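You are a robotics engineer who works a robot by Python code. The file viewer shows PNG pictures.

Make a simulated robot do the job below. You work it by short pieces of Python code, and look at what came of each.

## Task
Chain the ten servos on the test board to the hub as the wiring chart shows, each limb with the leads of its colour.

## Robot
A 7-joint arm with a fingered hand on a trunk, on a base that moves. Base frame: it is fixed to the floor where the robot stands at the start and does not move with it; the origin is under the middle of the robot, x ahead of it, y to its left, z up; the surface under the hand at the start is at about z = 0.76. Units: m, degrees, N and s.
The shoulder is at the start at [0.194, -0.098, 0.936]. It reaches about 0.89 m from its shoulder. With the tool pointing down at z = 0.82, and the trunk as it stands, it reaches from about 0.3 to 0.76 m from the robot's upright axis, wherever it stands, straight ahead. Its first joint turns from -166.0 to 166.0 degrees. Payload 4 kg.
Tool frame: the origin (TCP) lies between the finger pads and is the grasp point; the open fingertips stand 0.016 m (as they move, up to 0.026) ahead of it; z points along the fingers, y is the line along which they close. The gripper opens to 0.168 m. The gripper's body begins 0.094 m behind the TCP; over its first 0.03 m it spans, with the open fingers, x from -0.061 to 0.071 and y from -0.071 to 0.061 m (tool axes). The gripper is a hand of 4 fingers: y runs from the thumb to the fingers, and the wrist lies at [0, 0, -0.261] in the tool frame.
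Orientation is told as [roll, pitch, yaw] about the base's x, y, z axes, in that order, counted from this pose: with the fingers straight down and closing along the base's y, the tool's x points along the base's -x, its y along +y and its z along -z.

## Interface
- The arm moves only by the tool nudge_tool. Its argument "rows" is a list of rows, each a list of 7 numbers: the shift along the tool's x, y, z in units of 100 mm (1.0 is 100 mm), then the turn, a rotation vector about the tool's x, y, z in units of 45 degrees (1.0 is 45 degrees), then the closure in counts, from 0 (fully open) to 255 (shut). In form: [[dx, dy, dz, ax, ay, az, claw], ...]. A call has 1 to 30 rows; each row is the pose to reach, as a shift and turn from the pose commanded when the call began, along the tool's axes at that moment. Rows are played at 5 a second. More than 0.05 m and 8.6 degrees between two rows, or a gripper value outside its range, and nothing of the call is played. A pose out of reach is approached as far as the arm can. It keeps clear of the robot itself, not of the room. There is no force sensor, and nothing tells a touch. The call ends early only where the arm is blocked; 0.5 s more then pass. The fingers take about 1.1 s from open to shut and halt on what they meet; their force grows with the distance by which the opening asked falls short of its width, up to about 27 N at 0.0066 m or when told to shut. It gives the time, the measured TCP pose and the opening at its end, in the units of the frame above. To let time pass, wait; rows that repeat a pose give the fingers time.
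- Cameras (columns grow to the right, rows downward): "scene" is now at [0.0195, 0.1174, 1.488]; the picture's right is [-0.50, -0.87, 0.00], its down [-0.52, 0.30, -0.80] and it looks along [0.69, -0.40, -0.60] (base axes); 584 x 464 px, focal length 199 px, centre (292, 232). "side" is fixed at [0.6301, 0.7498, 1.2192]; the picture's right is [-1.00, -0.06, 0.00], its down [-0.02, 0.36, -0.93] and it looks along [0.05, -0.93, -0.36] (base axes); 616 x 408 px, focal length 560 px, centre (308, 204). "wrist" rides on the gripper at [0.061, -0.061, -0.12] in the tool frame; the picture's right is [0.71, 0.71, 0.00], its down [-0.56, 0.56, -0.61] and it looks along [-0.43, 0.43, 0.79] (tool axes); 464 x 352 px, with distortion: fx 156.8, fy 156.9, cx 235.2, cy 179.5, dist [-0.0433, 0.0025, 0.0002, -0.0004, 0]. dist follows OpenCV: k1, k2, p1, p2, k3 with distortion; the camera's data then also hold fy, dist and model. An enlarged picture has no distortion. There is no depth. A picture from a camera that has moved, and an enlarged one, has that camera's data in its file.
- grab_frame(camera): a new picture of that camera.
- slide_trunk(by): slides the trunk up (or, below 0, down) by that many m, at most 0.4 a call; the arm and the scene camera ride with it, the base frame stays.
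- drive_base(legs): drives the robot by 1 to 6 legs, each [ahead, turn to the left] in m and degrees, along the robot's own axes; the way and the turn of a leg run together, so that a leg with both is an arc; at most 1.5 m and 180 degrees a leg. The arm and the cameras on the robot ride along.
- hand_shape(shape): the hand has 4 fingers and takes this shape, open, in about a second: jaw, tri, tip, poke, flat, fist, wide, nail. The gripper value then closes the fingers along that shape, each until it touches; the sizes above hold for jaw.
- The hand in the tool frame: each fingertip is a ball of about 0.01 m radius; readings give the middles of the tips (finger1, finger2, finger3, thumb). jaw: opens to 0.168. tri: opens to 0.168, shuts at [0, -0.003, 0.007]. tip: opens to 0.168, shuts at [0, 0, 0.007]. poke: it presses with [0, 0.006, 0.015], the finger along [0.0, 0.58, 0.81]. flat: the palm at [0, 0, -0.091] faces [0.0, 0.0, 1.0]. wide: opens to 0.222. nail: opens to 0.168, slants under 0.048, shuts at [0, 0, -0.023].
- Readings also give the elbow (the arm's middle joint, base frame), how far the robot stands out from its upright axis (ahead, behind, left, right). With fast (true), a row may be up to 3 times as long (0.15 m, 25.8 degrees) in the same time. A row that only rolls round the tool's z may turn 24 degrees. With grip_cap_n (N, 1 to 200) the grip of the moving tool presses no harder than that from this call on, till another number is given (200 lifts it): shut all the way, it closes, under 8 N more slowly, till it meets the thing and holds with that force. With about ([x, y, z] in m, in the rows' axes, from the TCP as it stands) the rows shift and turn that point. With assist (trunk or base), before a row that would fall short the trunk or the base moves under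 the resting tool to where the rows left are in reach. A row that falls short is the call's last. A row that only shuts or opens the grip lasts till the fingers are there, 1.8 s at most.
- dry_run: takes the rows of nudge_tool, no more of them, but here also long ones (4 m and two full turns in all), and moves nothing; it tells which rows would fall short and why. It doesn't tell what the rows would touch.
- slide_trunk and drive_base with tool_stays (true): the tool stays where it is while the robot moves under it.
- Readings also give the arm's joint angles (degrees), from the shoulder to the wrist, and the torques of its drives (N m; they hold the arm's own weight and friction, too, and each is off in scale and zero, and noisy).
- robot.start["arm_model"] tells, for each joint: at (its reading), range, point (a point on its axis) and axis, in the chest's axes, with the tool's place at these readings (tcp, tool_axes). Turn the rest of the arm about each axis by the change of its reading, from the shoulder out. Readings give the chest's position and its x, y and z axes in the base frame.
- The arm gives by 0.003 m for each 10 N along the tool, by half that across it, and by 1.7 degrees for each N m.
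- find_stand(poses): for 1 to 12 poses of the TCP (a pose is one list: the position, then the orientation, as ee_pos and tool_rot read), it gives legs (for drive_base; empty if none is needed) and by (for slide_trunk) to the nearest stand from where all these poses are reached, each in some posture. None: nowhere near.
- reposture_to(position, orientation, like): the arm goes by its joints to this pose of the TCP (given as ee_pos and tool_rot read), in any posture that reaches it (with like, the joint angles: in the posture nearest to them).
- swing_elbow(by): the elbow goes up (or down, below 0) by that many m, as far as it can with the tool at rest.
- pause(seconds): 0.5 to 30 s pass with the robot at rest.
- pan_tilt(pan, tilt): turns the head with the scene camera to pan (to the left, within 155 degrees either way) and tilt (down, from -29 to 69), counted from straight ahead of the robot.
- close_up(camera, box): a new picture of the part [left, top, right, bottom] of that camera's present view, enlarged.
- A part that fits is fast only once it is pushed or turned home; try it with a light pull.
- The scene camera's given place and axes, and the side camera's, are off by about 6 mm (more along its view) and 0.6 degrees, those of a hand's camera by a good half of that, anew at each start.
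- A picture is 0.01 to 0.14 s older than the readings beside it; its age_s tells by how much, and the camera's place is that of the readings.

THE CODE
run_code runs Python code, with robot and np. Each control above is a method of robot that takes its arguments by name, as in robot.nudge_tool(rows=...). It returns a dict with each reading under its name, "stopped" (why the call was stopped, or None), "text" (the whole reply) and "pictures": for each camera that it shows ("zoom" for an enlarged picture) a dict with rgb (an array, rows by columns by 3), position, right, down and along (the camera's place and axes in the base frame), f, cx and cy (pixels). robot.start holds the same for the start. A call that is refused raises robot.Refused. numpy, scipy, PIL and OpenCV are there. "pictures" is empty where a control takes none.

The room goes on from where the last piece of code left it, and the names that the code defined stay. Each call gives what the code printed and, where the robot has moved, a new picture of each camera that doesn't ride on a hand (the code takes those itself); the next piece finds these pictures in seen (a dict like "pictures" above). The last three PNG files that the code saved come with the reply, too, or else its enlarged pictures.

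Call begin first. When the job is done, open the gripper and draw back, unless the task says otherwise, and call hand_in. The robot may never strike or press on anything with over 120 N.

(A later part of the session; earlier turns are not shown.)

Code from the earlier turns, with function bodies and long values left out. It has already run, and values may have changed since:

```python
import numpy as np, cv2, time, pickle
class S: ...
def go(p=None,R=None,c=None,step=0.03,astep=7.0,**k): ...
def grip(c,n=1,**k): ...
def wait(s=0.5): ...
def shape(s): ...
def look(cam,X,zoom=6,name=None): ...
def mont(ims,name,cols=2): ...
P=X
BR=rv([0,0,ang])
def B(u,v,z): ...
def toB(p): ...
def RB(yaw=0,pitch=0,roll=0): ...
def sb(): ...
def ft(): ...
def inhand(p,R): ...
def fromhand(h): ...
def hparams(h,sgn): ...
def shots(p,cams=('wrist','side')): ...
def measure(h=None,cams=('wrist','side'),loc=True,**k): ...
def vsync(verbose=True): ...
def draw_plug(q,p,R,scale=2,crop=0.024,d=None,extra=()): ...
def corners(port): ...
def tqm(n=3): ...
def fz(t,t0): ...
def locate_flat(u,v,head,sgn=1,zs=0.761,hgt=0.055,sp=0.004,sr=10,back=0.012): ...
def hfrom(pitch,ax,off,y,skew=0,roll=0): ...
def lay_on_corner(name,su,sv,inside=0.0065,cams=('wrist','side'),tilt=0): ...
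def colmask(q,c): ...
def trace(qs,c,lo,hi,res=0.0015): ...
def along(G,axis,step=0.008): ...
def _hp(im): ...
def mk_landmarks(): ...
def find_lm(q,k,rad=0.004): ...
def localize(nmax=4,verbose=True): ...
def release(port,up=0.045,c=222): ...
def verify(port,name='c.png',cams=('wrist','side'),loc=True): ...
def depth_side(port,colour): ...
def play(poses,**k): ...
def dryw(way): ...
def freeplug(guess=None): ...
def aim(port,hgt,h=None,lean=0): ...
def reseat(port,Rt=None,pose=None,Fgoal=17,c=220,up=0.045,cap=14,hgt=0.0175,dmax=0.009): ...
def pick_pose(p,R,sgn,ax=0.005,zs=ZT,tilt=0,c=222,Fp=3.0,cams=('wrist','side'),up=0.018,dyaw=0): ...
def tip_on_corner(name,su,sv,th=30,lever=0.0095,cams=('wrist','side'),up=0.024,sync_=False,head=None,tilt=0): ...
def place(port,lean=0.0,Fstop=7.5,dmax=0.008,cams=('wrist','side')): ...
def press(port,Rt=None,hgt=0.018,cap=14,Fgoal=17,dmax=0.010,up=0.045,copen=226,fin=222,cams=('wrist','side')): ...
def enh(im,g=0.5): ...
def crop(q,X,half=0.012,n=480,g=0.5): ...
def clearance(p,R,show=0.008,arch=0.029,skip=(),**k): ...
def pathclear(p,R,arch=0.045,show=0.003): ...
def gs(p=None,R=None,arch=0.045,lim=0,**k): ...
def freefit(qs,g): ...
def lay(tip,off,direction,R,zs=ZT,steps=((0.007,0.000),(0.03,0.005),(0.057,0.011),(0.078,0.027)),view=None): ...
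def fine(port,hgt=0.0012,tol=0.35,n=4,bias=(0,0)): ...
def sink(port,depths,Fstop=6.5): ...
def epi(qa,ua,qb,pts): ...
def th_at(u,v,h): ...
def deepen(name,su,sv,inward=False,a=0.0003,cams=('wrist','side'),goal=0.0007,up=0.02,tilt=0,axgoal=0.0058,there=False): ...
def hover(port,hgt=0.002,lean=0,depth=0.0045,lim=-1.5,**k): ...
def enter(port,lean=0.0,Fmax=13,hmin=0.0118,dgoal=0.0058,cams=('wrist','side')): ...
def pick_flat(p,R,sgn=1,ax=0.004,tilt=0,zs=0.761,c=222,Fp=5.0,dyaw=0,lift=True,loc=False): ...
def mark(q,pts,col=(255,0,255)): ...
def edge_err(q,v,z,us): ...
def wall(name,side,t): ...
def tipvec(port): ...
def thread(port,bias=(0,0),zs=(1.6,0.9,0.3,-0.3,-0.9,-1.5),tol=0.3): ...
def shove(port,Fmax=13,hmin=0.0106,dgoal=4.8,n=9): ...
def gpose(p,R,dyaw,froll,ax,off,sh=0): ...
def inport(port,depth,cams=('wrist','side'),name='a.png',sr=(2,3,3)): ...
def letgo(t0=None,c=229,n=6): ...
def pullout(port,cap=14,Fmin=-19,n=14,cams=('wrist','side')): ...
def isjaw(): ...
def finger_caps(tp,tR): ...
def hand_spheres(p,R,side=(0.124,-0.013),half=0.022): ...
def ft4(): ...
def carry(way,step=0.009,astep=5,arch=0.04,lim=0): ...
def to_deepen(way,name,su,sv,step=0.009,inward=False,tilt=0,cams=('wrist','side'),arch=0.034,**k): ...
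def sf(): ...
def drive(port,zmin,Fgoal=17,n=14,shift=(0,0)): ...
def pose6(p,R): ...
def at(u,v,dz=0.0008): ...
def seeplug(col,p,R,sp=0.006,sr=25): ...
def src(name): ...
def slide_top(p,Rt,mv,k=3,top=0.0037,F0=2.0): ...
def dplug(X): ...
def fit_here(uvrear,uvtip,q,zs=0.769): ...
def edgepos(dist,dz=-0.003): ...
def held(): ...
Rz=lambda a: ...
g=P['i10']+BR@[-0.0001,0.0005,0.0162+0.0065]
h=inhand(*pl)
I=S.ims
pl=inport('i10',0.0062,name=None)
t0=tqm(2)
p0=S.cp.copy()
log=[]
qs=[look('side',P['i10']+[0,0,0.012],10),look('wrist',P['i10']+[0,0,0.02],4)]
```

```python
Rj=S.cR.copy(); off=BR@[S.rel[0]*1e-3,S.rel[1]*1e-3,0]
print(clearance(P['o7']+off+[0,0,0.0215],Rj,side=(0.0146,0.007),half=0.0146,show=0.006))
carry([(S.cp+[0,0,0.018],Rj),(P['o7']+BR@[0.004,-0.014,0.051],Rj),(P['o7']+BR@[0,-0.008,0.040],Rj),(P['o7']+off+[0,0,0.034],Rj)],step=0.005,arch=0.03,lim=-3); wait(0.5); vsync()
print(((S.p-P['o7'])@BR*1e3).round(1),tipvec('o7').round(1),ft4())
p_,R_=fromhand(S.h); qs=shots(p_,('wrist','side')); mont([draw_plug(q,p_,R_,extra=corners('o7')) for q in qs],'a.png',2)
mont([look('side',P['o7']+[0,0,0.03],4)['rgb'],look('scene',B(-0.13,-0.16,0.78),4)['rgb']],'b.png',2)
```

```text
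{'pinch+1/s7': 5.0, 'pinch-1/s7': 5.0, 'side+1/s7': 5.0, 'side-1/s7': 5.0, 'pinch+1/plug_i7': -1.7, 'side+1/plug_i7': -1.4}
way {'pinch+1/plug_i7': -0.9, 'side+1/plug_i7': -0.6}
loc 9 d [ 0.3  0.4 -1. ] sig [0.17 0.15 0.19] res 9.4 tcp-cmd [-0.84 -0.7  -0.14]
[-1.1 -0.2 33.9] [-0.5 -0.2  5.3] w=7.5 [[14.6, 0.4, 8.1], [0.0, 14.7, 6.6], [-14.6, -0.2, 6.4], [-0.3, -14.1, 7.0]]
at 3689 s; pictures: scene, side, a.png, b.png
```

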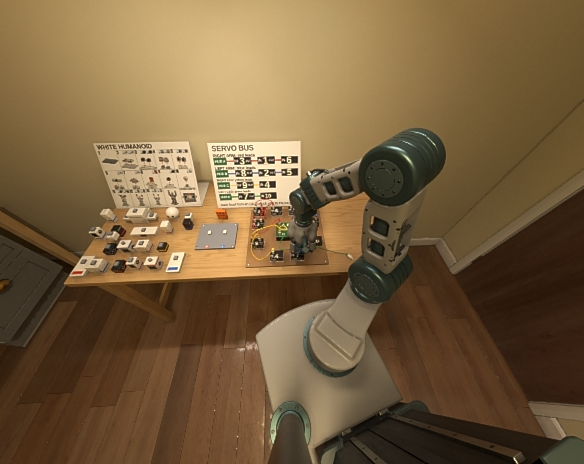

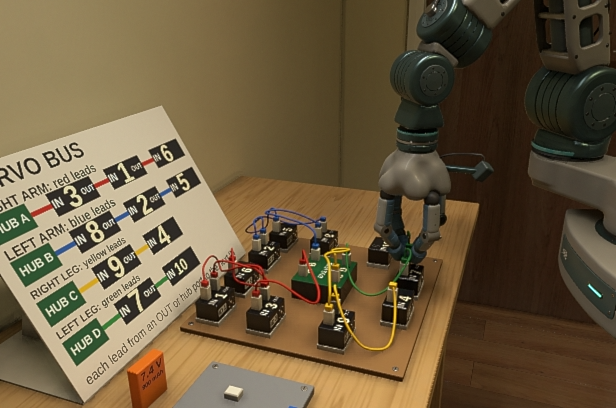

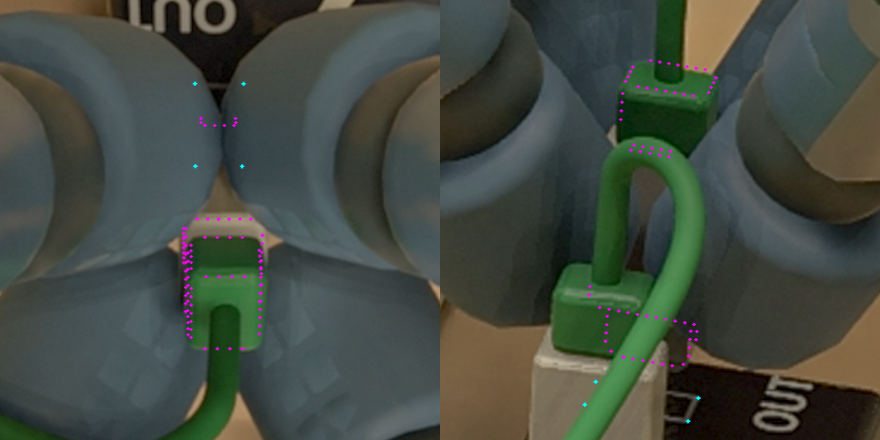

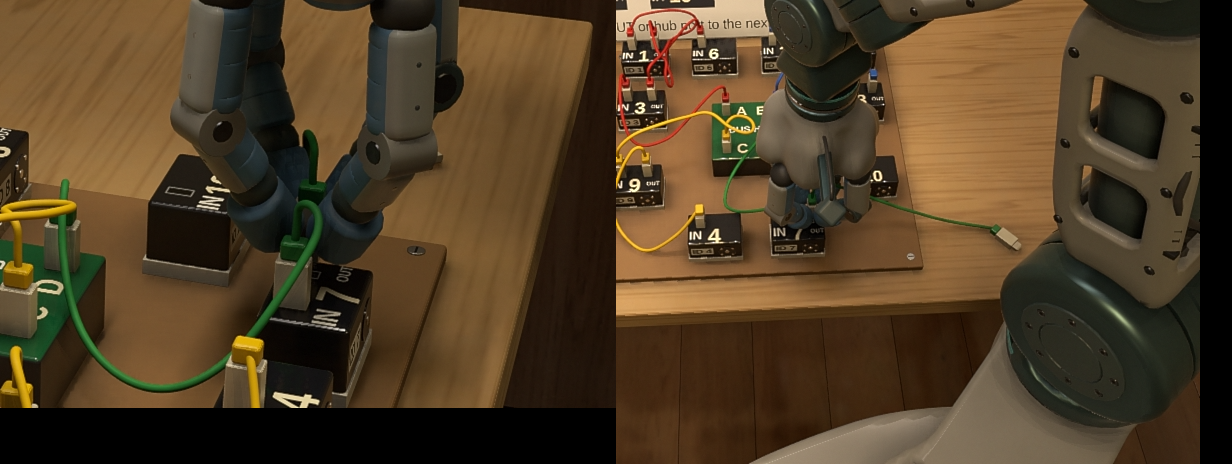

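```python
h0=S.h; e,F=thread('o7',bias=(0.25,0.3)); print(e,F,((S.p-P['o7'])@BR*1e3).round(1)); I=S.ims; S.h=h0
mont(I+[look('side',P['o7']+[0,0,0.008],14)['rgb']],'a.png',3)
```

```text
thread [(-0.0, 0.1, 1.7, 2.1), (-0.1, 0.3, 0.6, 2.0), (-0.1, 0.3, 0.6, 2.7), (-0.1, 0.4, 0.0, 2.3), (0.4, 0.5, -0.5, 0.9), (1.0, 0.6, -1.2, 3.2)]
{'pitch': 91.0, 'ax': 0.0049, 'off': -0.0, 'y': 0.0014} skew 1.8 roll -45.8 [0.39, 0.22] [(0.1, 0.2, -0.0)]
  o7: tip du 2.08 dv 1.95 dz -0.98 mm; tilt about u 1.8 v -1.3 yaw 0.3
[ 2.0781  1.9462 -0.9816] 3.2 [ 0.9  0.1 27.3]
at 3700 s; pictures: scene, side, a.png
```

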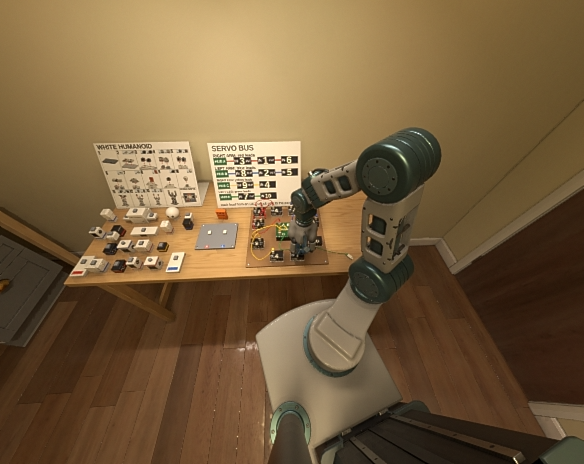

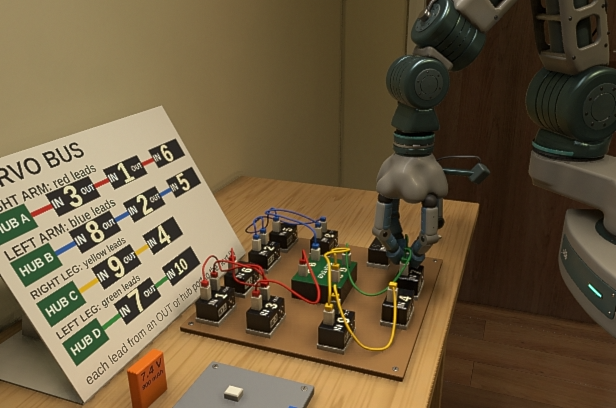

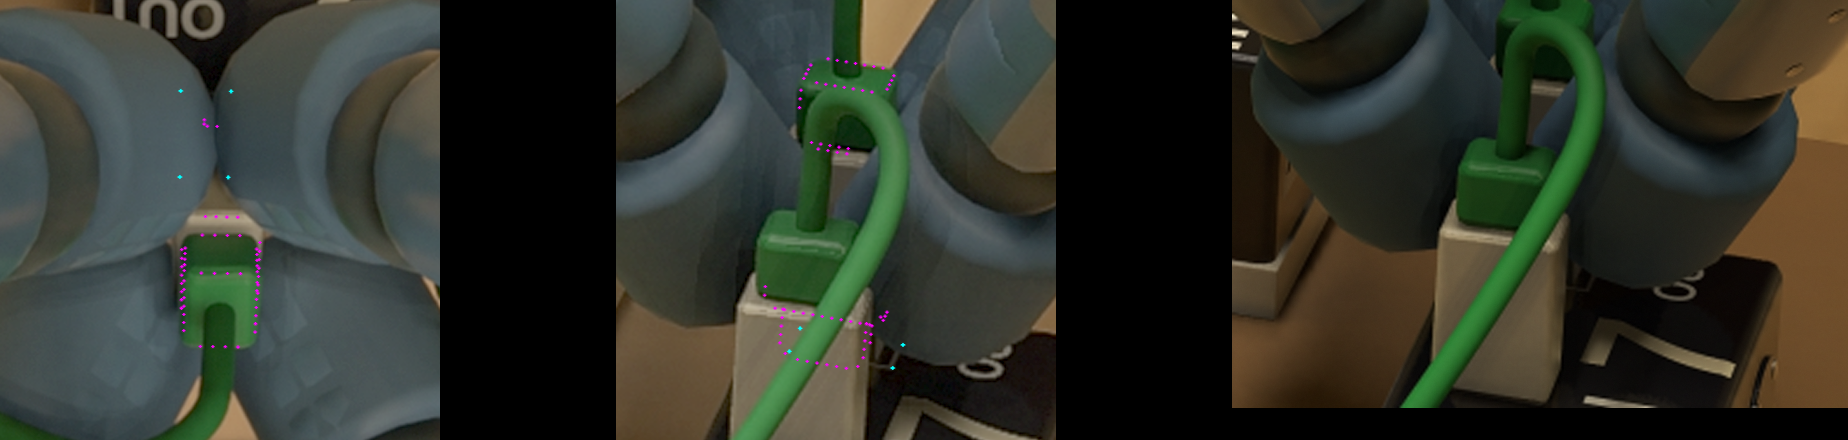

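```python
drive('o7',zmin=20,Fgoal=12,n=7,shift=(-0.0006,0))
mont([look('side',P['o7']+[0,0,0.008],14)['rgb'],look('wrist',P['o7']+[0,0,0.02],4)['rgb']],'a.png',2)
```

```text
[(5.4, [0.4, 0.2, 27.1]), (8.1, [0.4, 0.2, 26.9]), (9.4, [0.2, 0.3, 26.6]), (13.5, [0.1, -0.0, 26.2])] w=8.5 [[14.2, -0.1, 7.8], [0.0, 14.7, 6.6], [-13.3, 0.4, 6.0], [0.1, -12.7, 5.9]]
at 3703 s; pictures: scene, side, a.png
```

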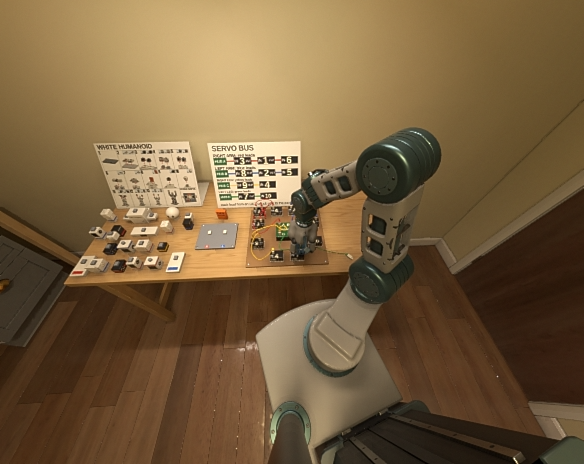

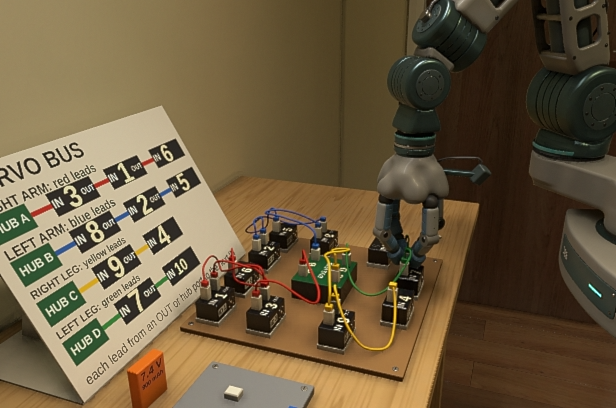

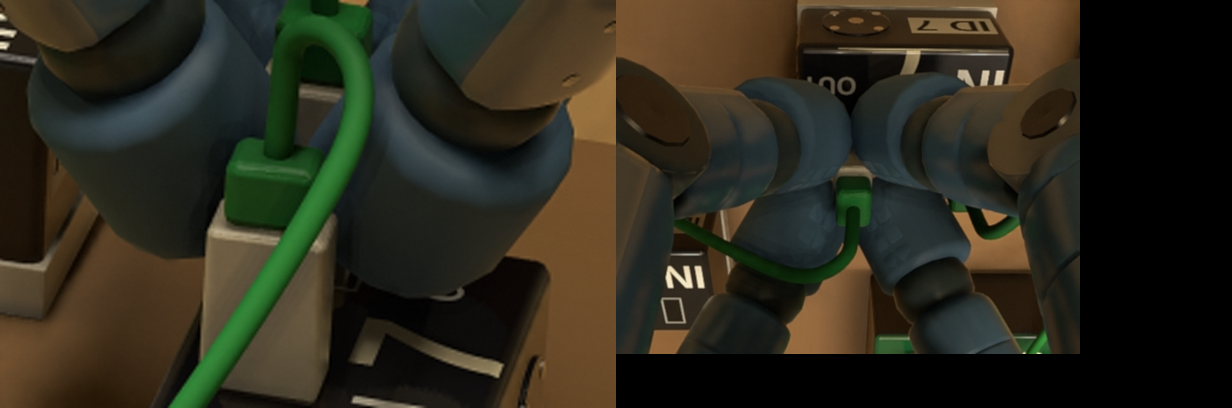

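```python
p_,R_=fromhand(S.h); qs=shots(p_,('wrist','side')); mont([draw_plug(q,p_,R_,extra=corners('o7')) for q in qs]+[look('scene',P['o7'],16)['rgb']],'a.png',3); print(tipvec('o7').round(1),fz(tqm(1),S.t0))
```

```text
[ 0.2  0.6 -2.3] 14.1
at 3704 s; pictures: scene, side, a.png
```

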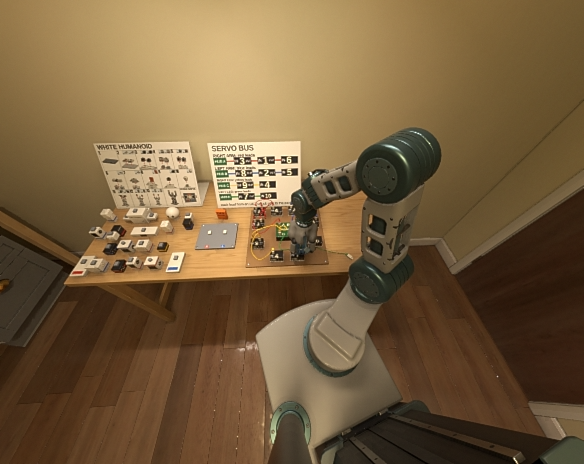

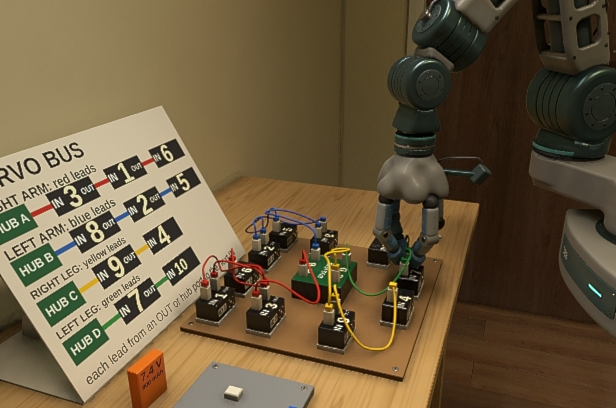

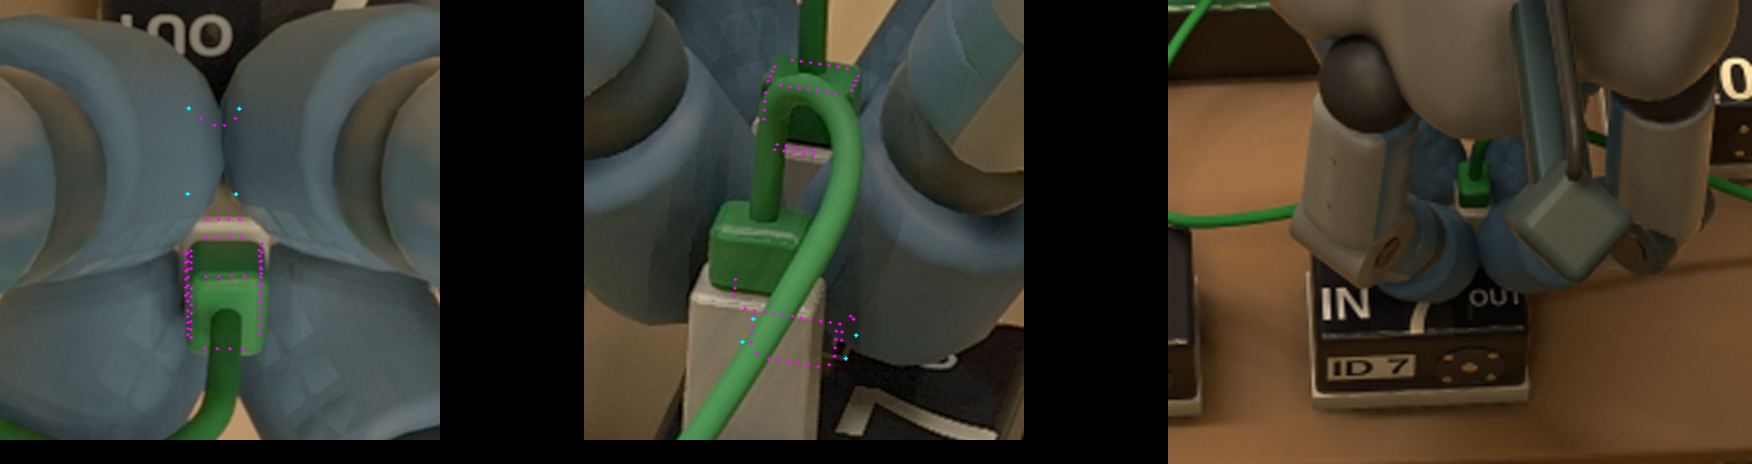

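```python
drive('o7',zmin=20,Fgoal=19,n=10)
```

```text
[(13.8, [-0.1, 0.1, 26.1]), (15.3, [0.0, -0.1, 25.9]), (6.9, [-0.3, -0.2, 21.7]), (11.5, [-0.3, -0.4, 21.4]), (13.4, [-0.3, -0.2, 21.3]), (14.6, [-0.4, -0.2, 21.3]), (20.2, [-0.3, -0.4, 20.9])] w=8.6 [[14.2, -0.1, 7.8], [0.0, 14.7, 6.6], [-13.3, 0.4, 6.0], [0.1, -12.7, 5.9]]
at 3710 s; pictures: scene, side, 9897_zoom.png, 9898_zoom.png, 9899_zoom.png
```

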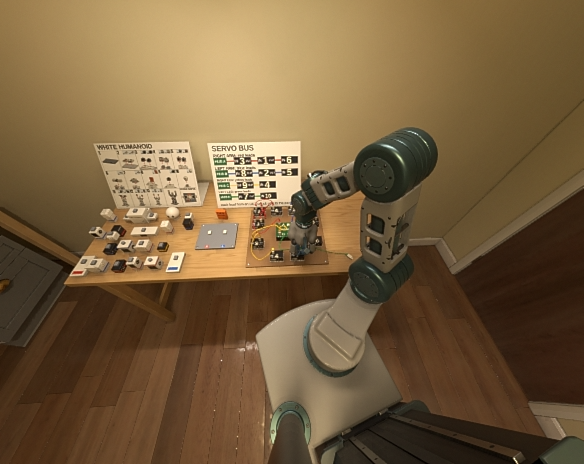

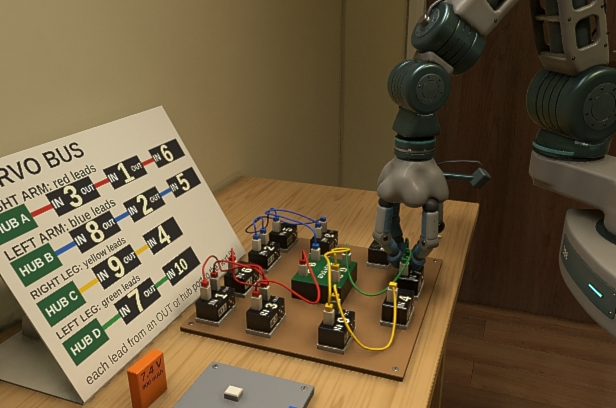

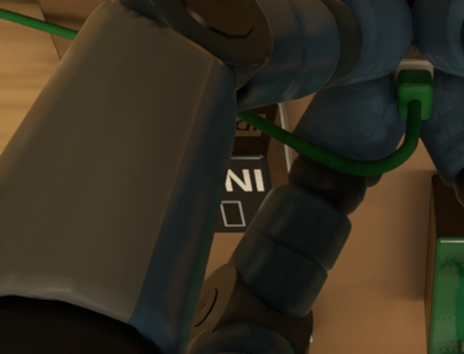

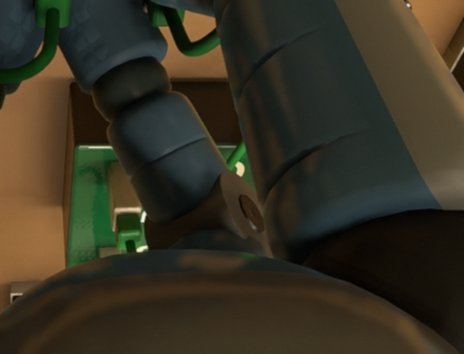

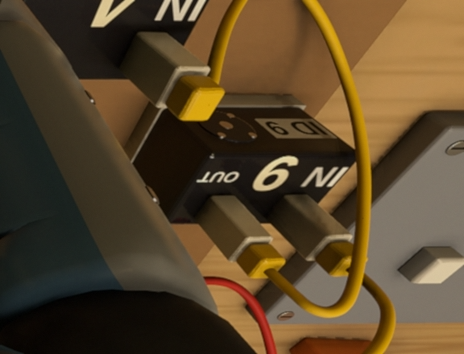

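```python
go(S.cp+[0,0,0.003],step=0.001); letgo(c=204); S.used.add('o7'); go(S.cp+[0,0,0.055],step=0.004); wait(0.5)
print(verify('o7',name=None)); I=S.ims; print(verify('i7',name=None)); mont(I+S.ims,'a.png',4)
mont([look('side',P['o7']+[0,0,0.02],4)['rgb'],look('scene',B(-0.13,-0.16,0.78),4)['rgb']],'b.png',2)
```

```text
ease [5.9, 5.4, 3.2, 0.6]
w=33.4 f2=[-0.2 27.4  6. ] th=[  0.1 -26.    7.6] side=[27.9  6.7] z=0.8247 tq=[-11.64, -3.65]
verify [0.36, 0.26]  o7: tip du 0.16 dv -0.30 dz -6.81 mm; tilt about u -1.5 v -0.3 yaw -4.5
True
verify [0.1, 0.39]  i7: tip du -0.12 dv -0.42 dz -7.09 mm; tilt about u -1.0 v 0.5 yaw -0.7
True
at 3720 s; pictures: scene, side, a.png, b.png
```

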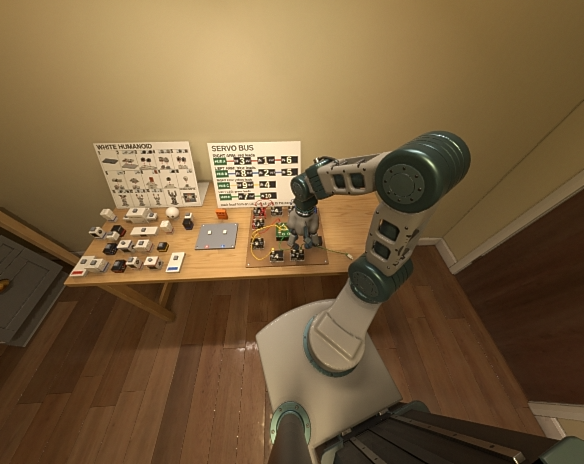

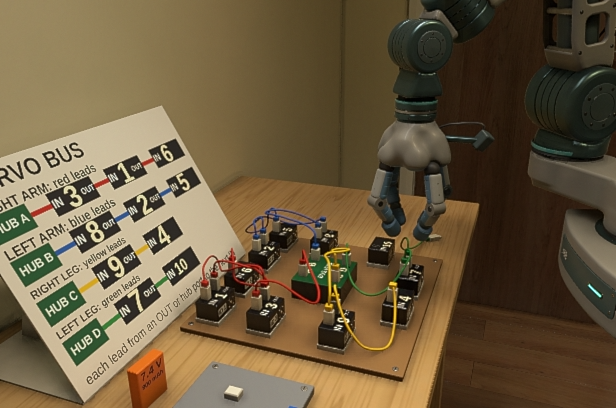

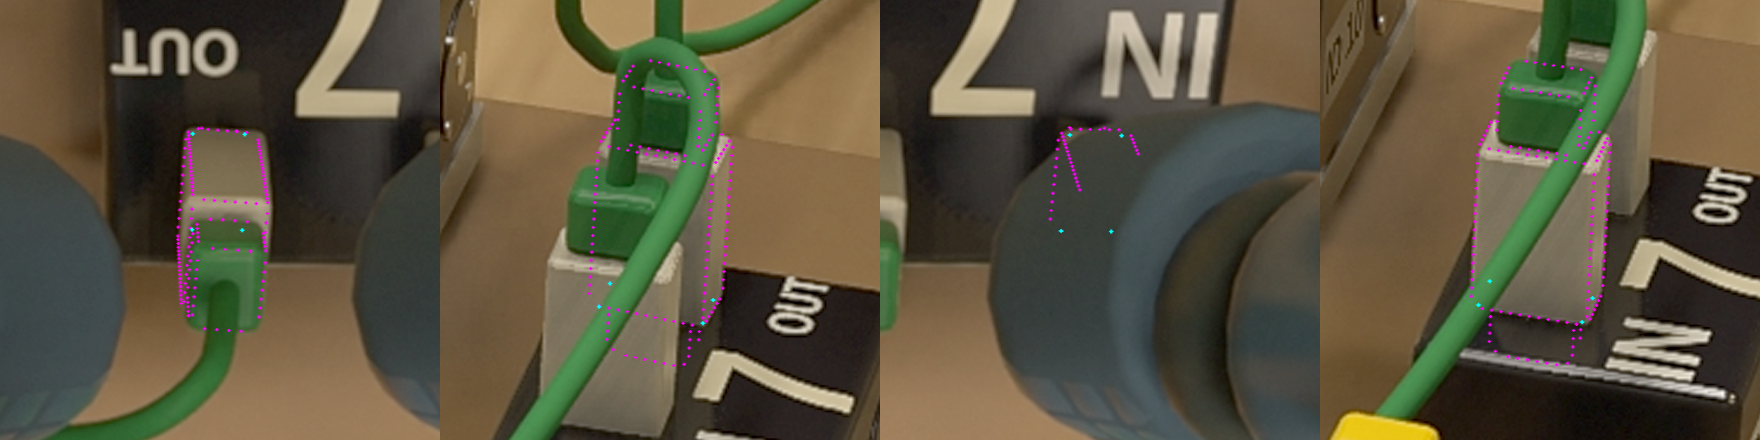

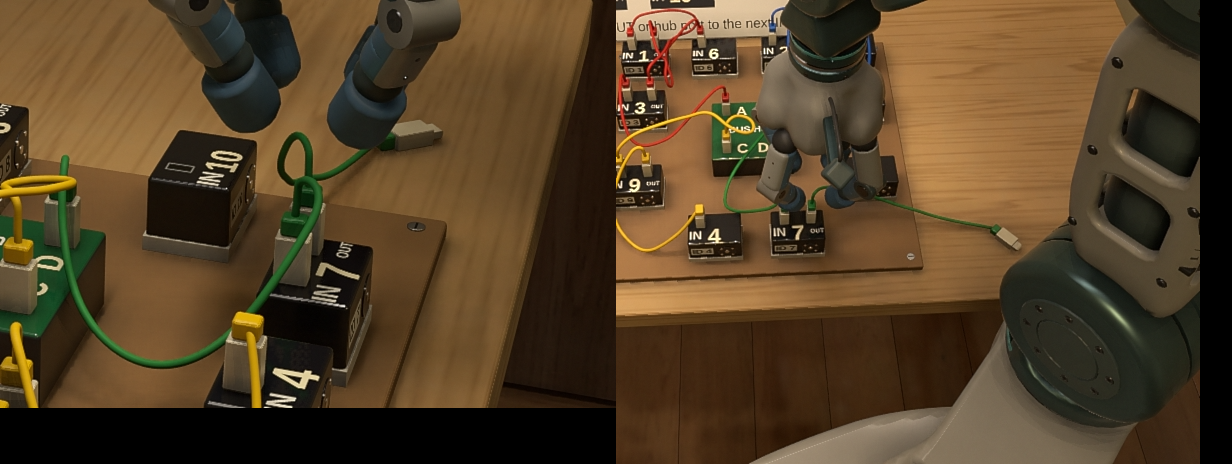

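```python
go(S.cp+[0,0,0.04],step=0.008); go(B(-0.13,-0.23,0.93),RB(0),step=0.015,astep=8); shape('tip'); grip(222,grip_cap_n=3); go(B(-0.13,-0.24,0.89),RB(50),step=0.012,astep=8); sb()
qs=[look('wrist',B(-0.14,-0.26,0.765),3),look('scene',B(-0.13,-0.2,0.77),5)]; mont([q['rgb'] for q in qs],'a.png',2)
```

```text
t 3729.5 B [-0.1294 -0.2399  0.8907] cmdB [-0.13 -0.24  0.89] rotB [ 0.1 -0.1 50.5] w 0.0237 q [83.6, -71.4, -3.0, 134.2, -0.2, 48.6, -135.3]
at 3729 s; pictures: scene, side, a.png
```

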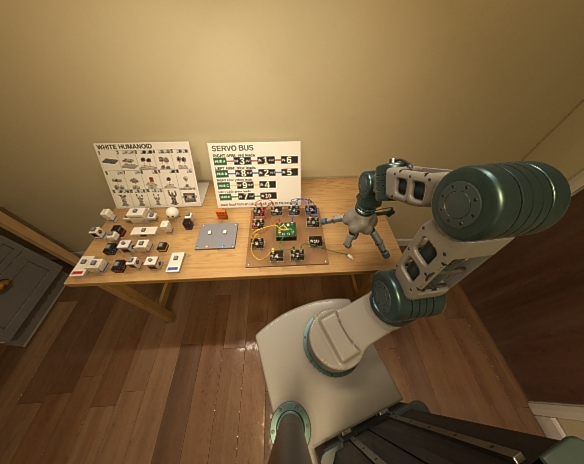

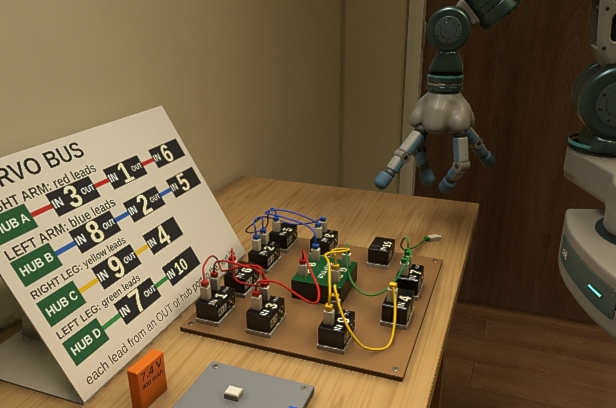

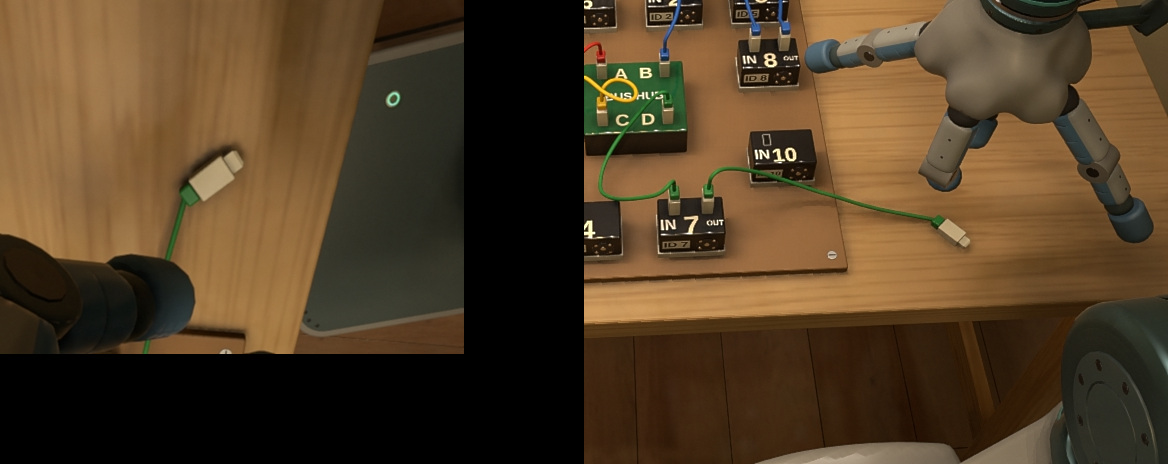

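```python
c,hd=fit_here((185,198),(239,156),qs[0],zs=0.761); print(c,hd)
p,R=locate_flat(c[0],c[1],hd,1,0.761,hgt=0.06); sb()
pb=toB(p-R[:,0]*0.004); hd=np.degrees(np.arctan2(*(BR.T@R[:,0])[[1,0]]))
for dy in (-8,-4,0,4):
    print(dy,[{k:x for k,x in clearance(B(pb[0],pb[1],0.7775),RB(hd+180+dy),side=sd,half=0.02,show=0.008).items() if 'table' not in k} for sd in ((0.124,-0.012),(0.111,-0.002))])
```

```text
[-0.1296 -0.2626  0.765 ] -138.26663247634409
found B [-0.1292 -0.2621  0.765 ] heading -139.2 down 0.1 roll 0.2 wide [ 0.654 -0.756  0.003] [0.44] [(0.0, 0.0, -0.0), (0.0, 0.0, -0.0)]
t 3732.4 B [-0.1285 -0.2512  0.8198] cmdB [-0.1289 -0.2507  0.821 ] rotB [-0.  -0.2 42.2] w 0.0294 q [86.5, -72.7, 10.4, 136.3, -0.2, 33.1, -128.6]
-8 [{}, {}]
-4 [{}, {}]
0 [{}, {}]
4 [{}, {'side-1/board': 5.6}]
at 3732 s; pictures: scene, side, a.png
```

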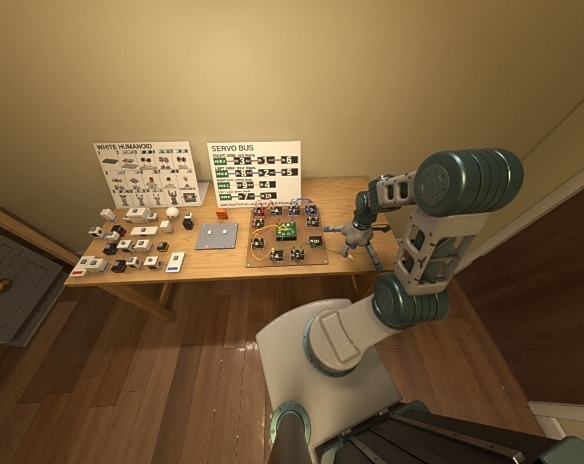

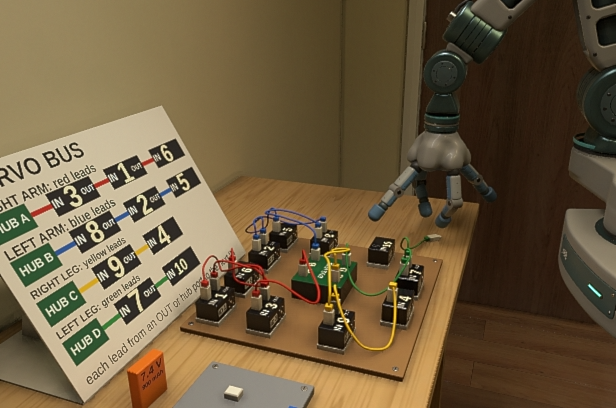

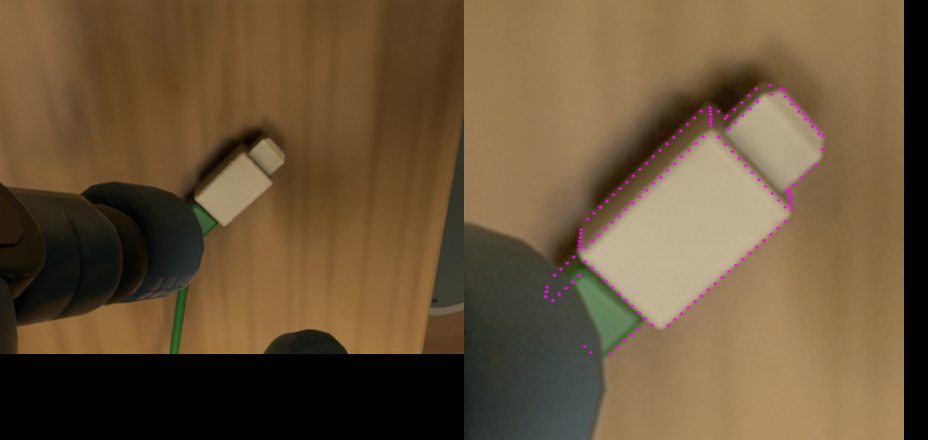

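```python
ok=pick_flat(p,R,1,ax=0.004,zs=0.761,Fp=7); print(ok,ft(),toB(S.cp))
if ok:
    u,v,_=toB(S.cp)
    to_deepen([(B(u+0.004,v+0.015,0.828),S.cR),(B(-0.092,-0.175,0.837),RB(44))],'10',-1,-1,goal=0.0005)
    print(hparams(S.h,S.sgn))
mont([look('side',P['i10']+[0,0,0.0],3)['rgb'],look('scene',B(-0.09,-0.12,0.78),4)['rgb']],'b.png',2)
```

```text
{}
seen B [-0.1297 -0.2626  0.765 ] heading -138.9 down 0.2 roll 0.3 wide [ 0.658 -0.753  0.005] [0.42] [(0.0, 0.0, -0.0)]
down -0.0018 8.6 w=21.5 f2=[ 0.7 19.9  5.8] th=[  0.  -19.7   7. ] side=[124.1 -12.7] z=0.7778 tq=[-10.49, -2.78]
w=9.1 f2=[-0.1 14.7  6.3] th=[  0.2 -12.3   6.8] side=[118.2  -8.1] z=0.7774 tq=[-10.25, -2.37]
w=8.5 f2=[-0.4 15.2  7.1] th=[  0.2 -12.3   6.8] side=[111.3  -2.6] z=0.7932 tq=[-12.36, -3.29]
{'pitch': -1.9, 'ax': 0.004, 'off': 0.0062, 'y': 0.0004} skew 0.4 roll 2.7 [0.38] [(0.1, 0.2, -0.0)]
True w=8.5 f2=[-0.4 15.2  7.1] th=[  0.2 -12.3   6.8] side=[111.3  -2.6] z=0.7934 tq=[-12.36, -3.29] [-0.1267 -0.2599  0.7937]
loc 6 d [ 1.2  0.7 -0.6] sig [0.18 0.26 0.28] res 14.1 tcp-cmd [-0.69  0.96 -0.38]
{'pitch': 1.6, 'ax': 0.0039, 'off': 0.0069, 'y': 0.0009} skew 1.1 roll 3.4 [0.42, 0.39] [(0.2, 0.3, -0.0)]
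{'pinch+1/s10': 0.8, 'pinch-1/s10': 0.8}
{'pitch': 11.8, 'ax': 0.0052, 'off': 0.0004, 'y': 0.0006} skew 2.3 roll -0.7 [0.46, 0.42] [(0.0, 0.1, -0.0)]
{'pitch': 11.8, 'ax': 0.0051, 'off': 0.0014, 'y': 0.0006} skew 2.5 roll -1.7 [0.45, 0.39] [(0.0, 0.2, -0.0)]
w=8.2 f2=[-0.1 13.3  6.4] th=[  0.1 -11.    6. ] side=[111.3  -2.6] z=0.8384 tq=[-13.09, -4.21]
{'pitch': 11.8, 'ax': 0.0051, 'off': 0.0014, 'y': 0.0006}
at 3754 s; pictures: scene, side, a.png, b.png
```

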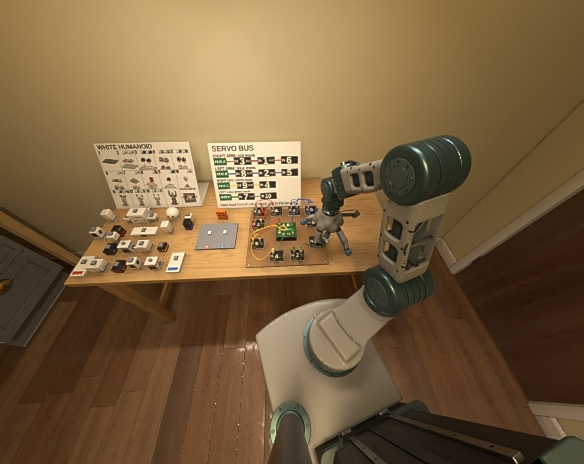

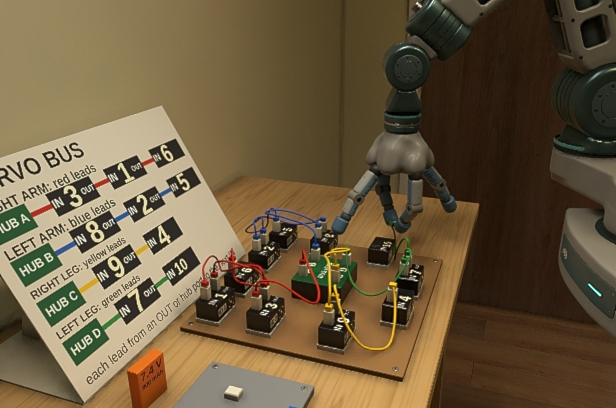

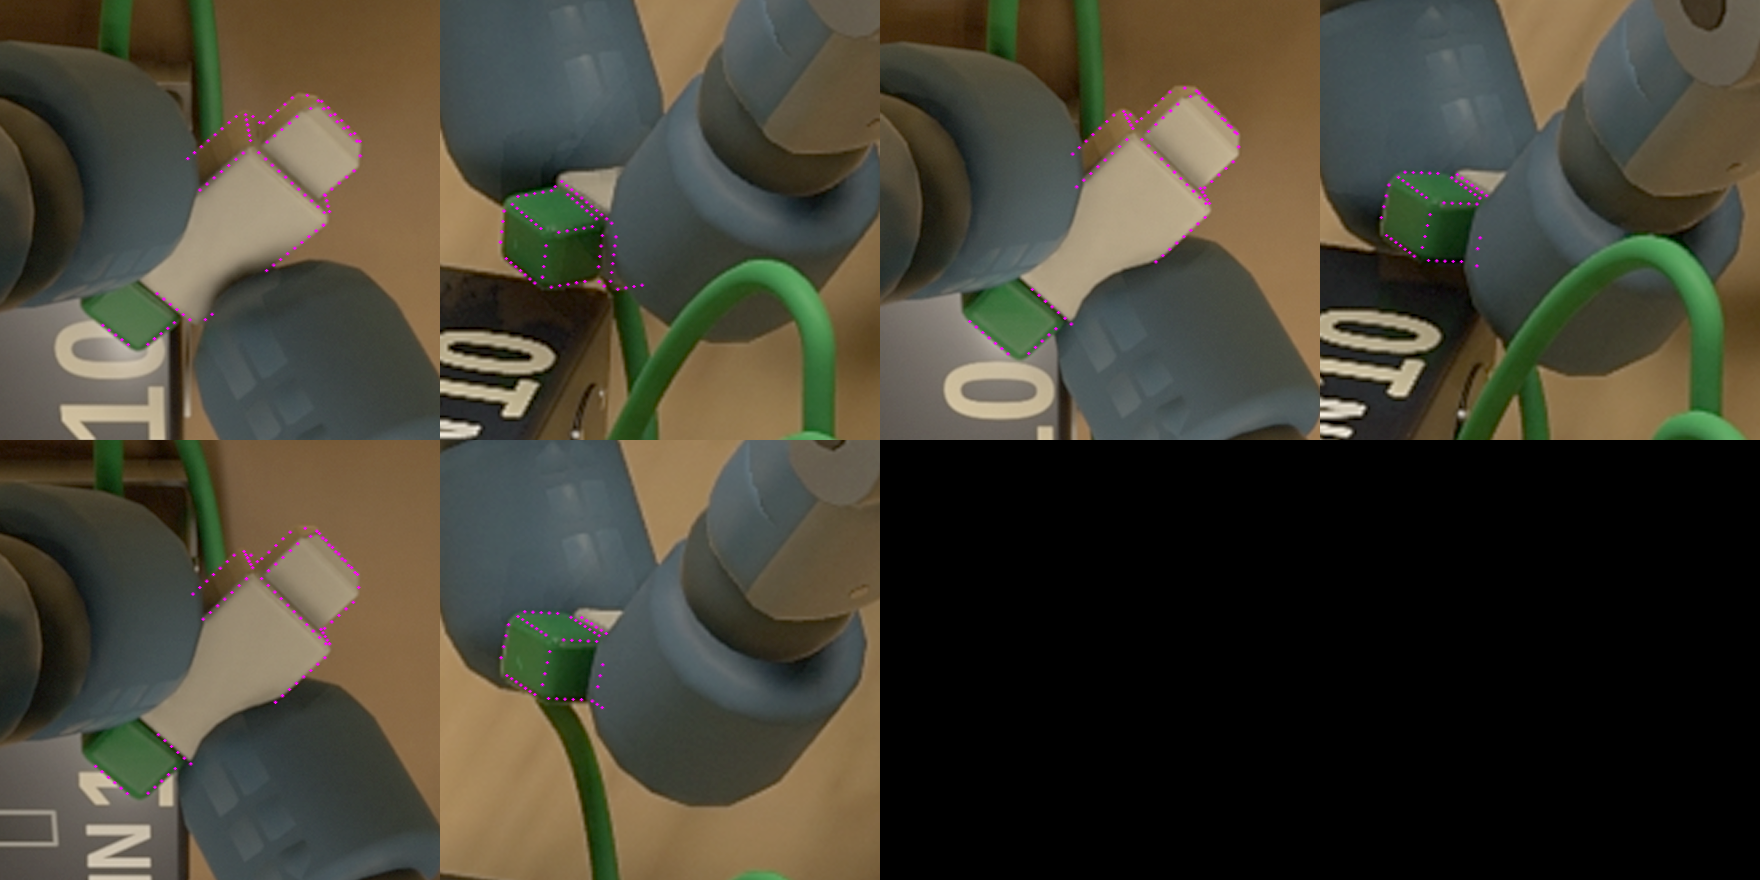

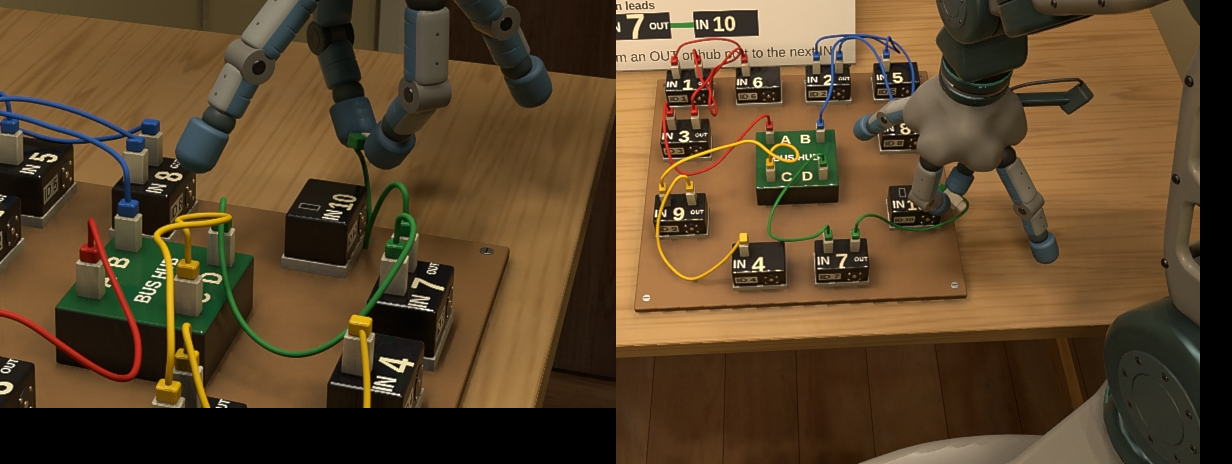

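```python
h=tip_on_corner('10',-1,-1,th=40); hp=hparams(S.h,S.sgn); print(hp); I=S.ims
carry([(B(-0.088,-0.175,0.868),RB(35)),(B(-0.085,-0.20,0.872),RB(-30)),(B(-0.068,-0.195,0.868),RB(-90)),(B(-0.064,-0.188,0.845),RB(-90))],step=0.006,astep=5); wait(0.5); held(); vsync(False); measure(loc=False,n=2,sr=(3,8,3))
mont(I+S.ims,'a.png',4); mont([look('side',B(-0.06,-0.17,0.81),3)['rgb'],look('scene',B(-0.09,-0.14,0.78),4)['rgb'],look('wrist',S.p,1.5)['rgb']],'b.png',3)
```

```text
{}
{'pitch': 30.8, 'ax': 0.005, 'off': 0.0003, 'y': 0.0} skew 3.0 roll 0.8 [0.44, 0.35] [(0.0, 0.1, -0.0), (0.0, 0.0, -0.0)]
{'pitch': 30.8, 'ax': 0.005, 'off': 0.0003, 'y': 0.0}
{'pitch': 30.9, 'ax': 0.0051, 'off': 0.0013, 'y': 0.0005} skew 1.9 roll -1.8 [0.47, 0.45] [(0.0, 0.1, -0.0)]
at 3771 s; pictures: scene, side, a.png, b.png
```

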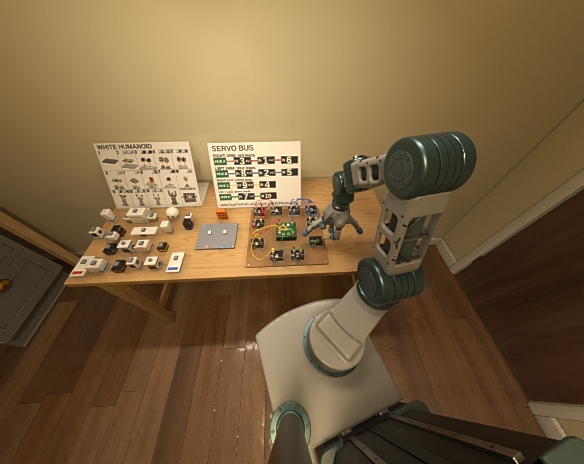

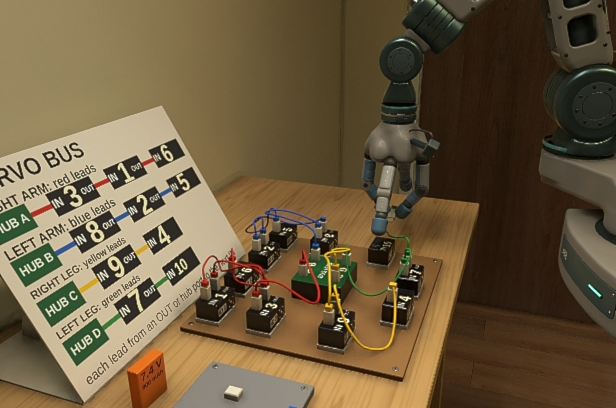

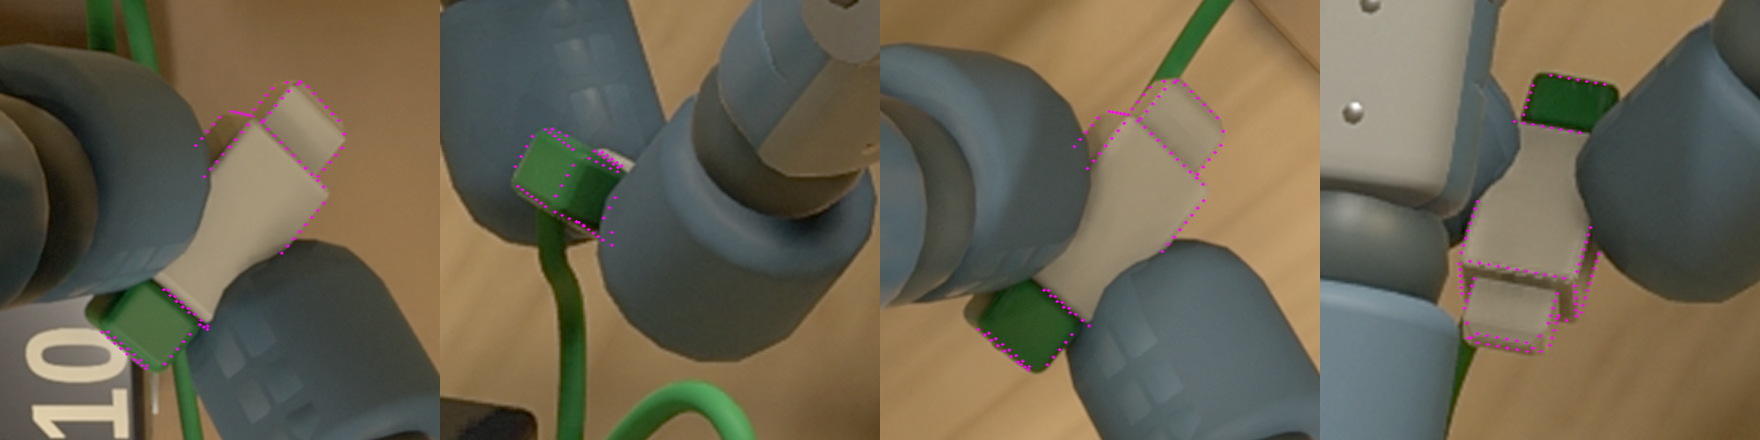

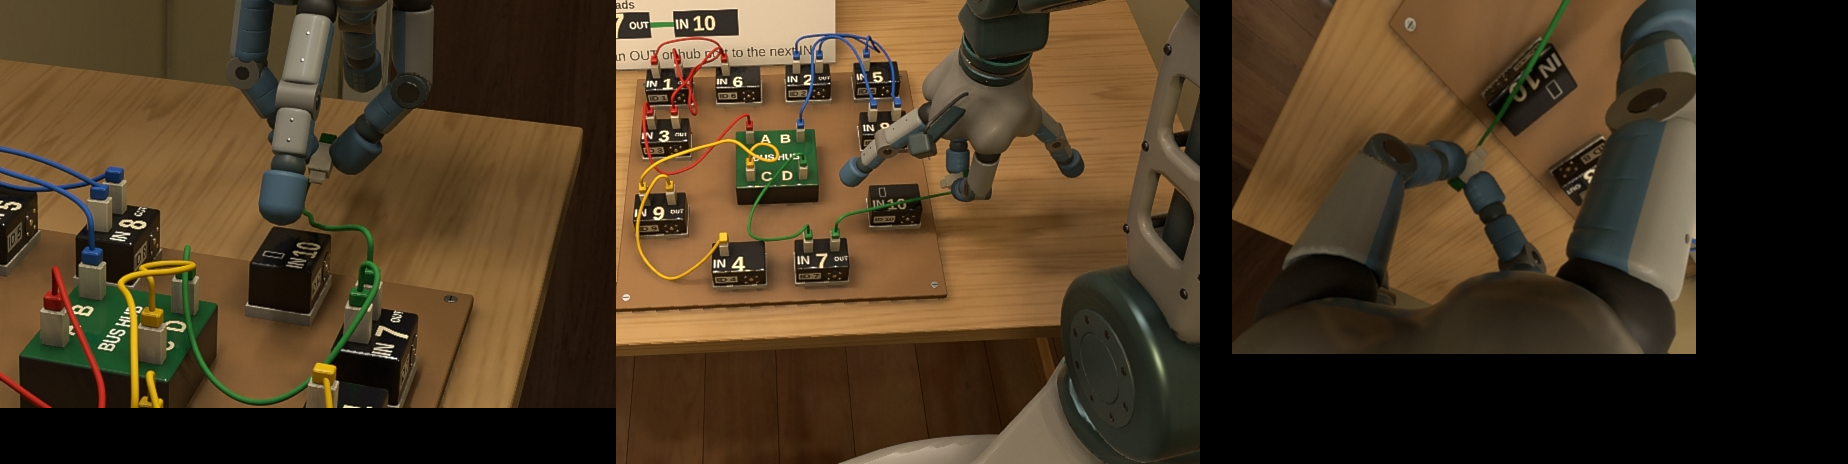

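```python
carry([(B(-0.085,-0.215,0.848),RB(-90)),(B(-0.125,-0.22,0.842),RB(-100)),(B(-0.125,-0.215,0.822),RB(-105))],step=0.005,astep=4); wait(0.5); held()
I=[look('side',B(-0.08,-0.17,0.81),3)['rgb'],look('scene',B(-0.09,-0.14,0.78),4)['rgb'],look('wrist',S.p,1.5)['rgb']]; mont(I,'b.png',3)
```

```text
at 3776 s; pictures: scene, side, b.png
```

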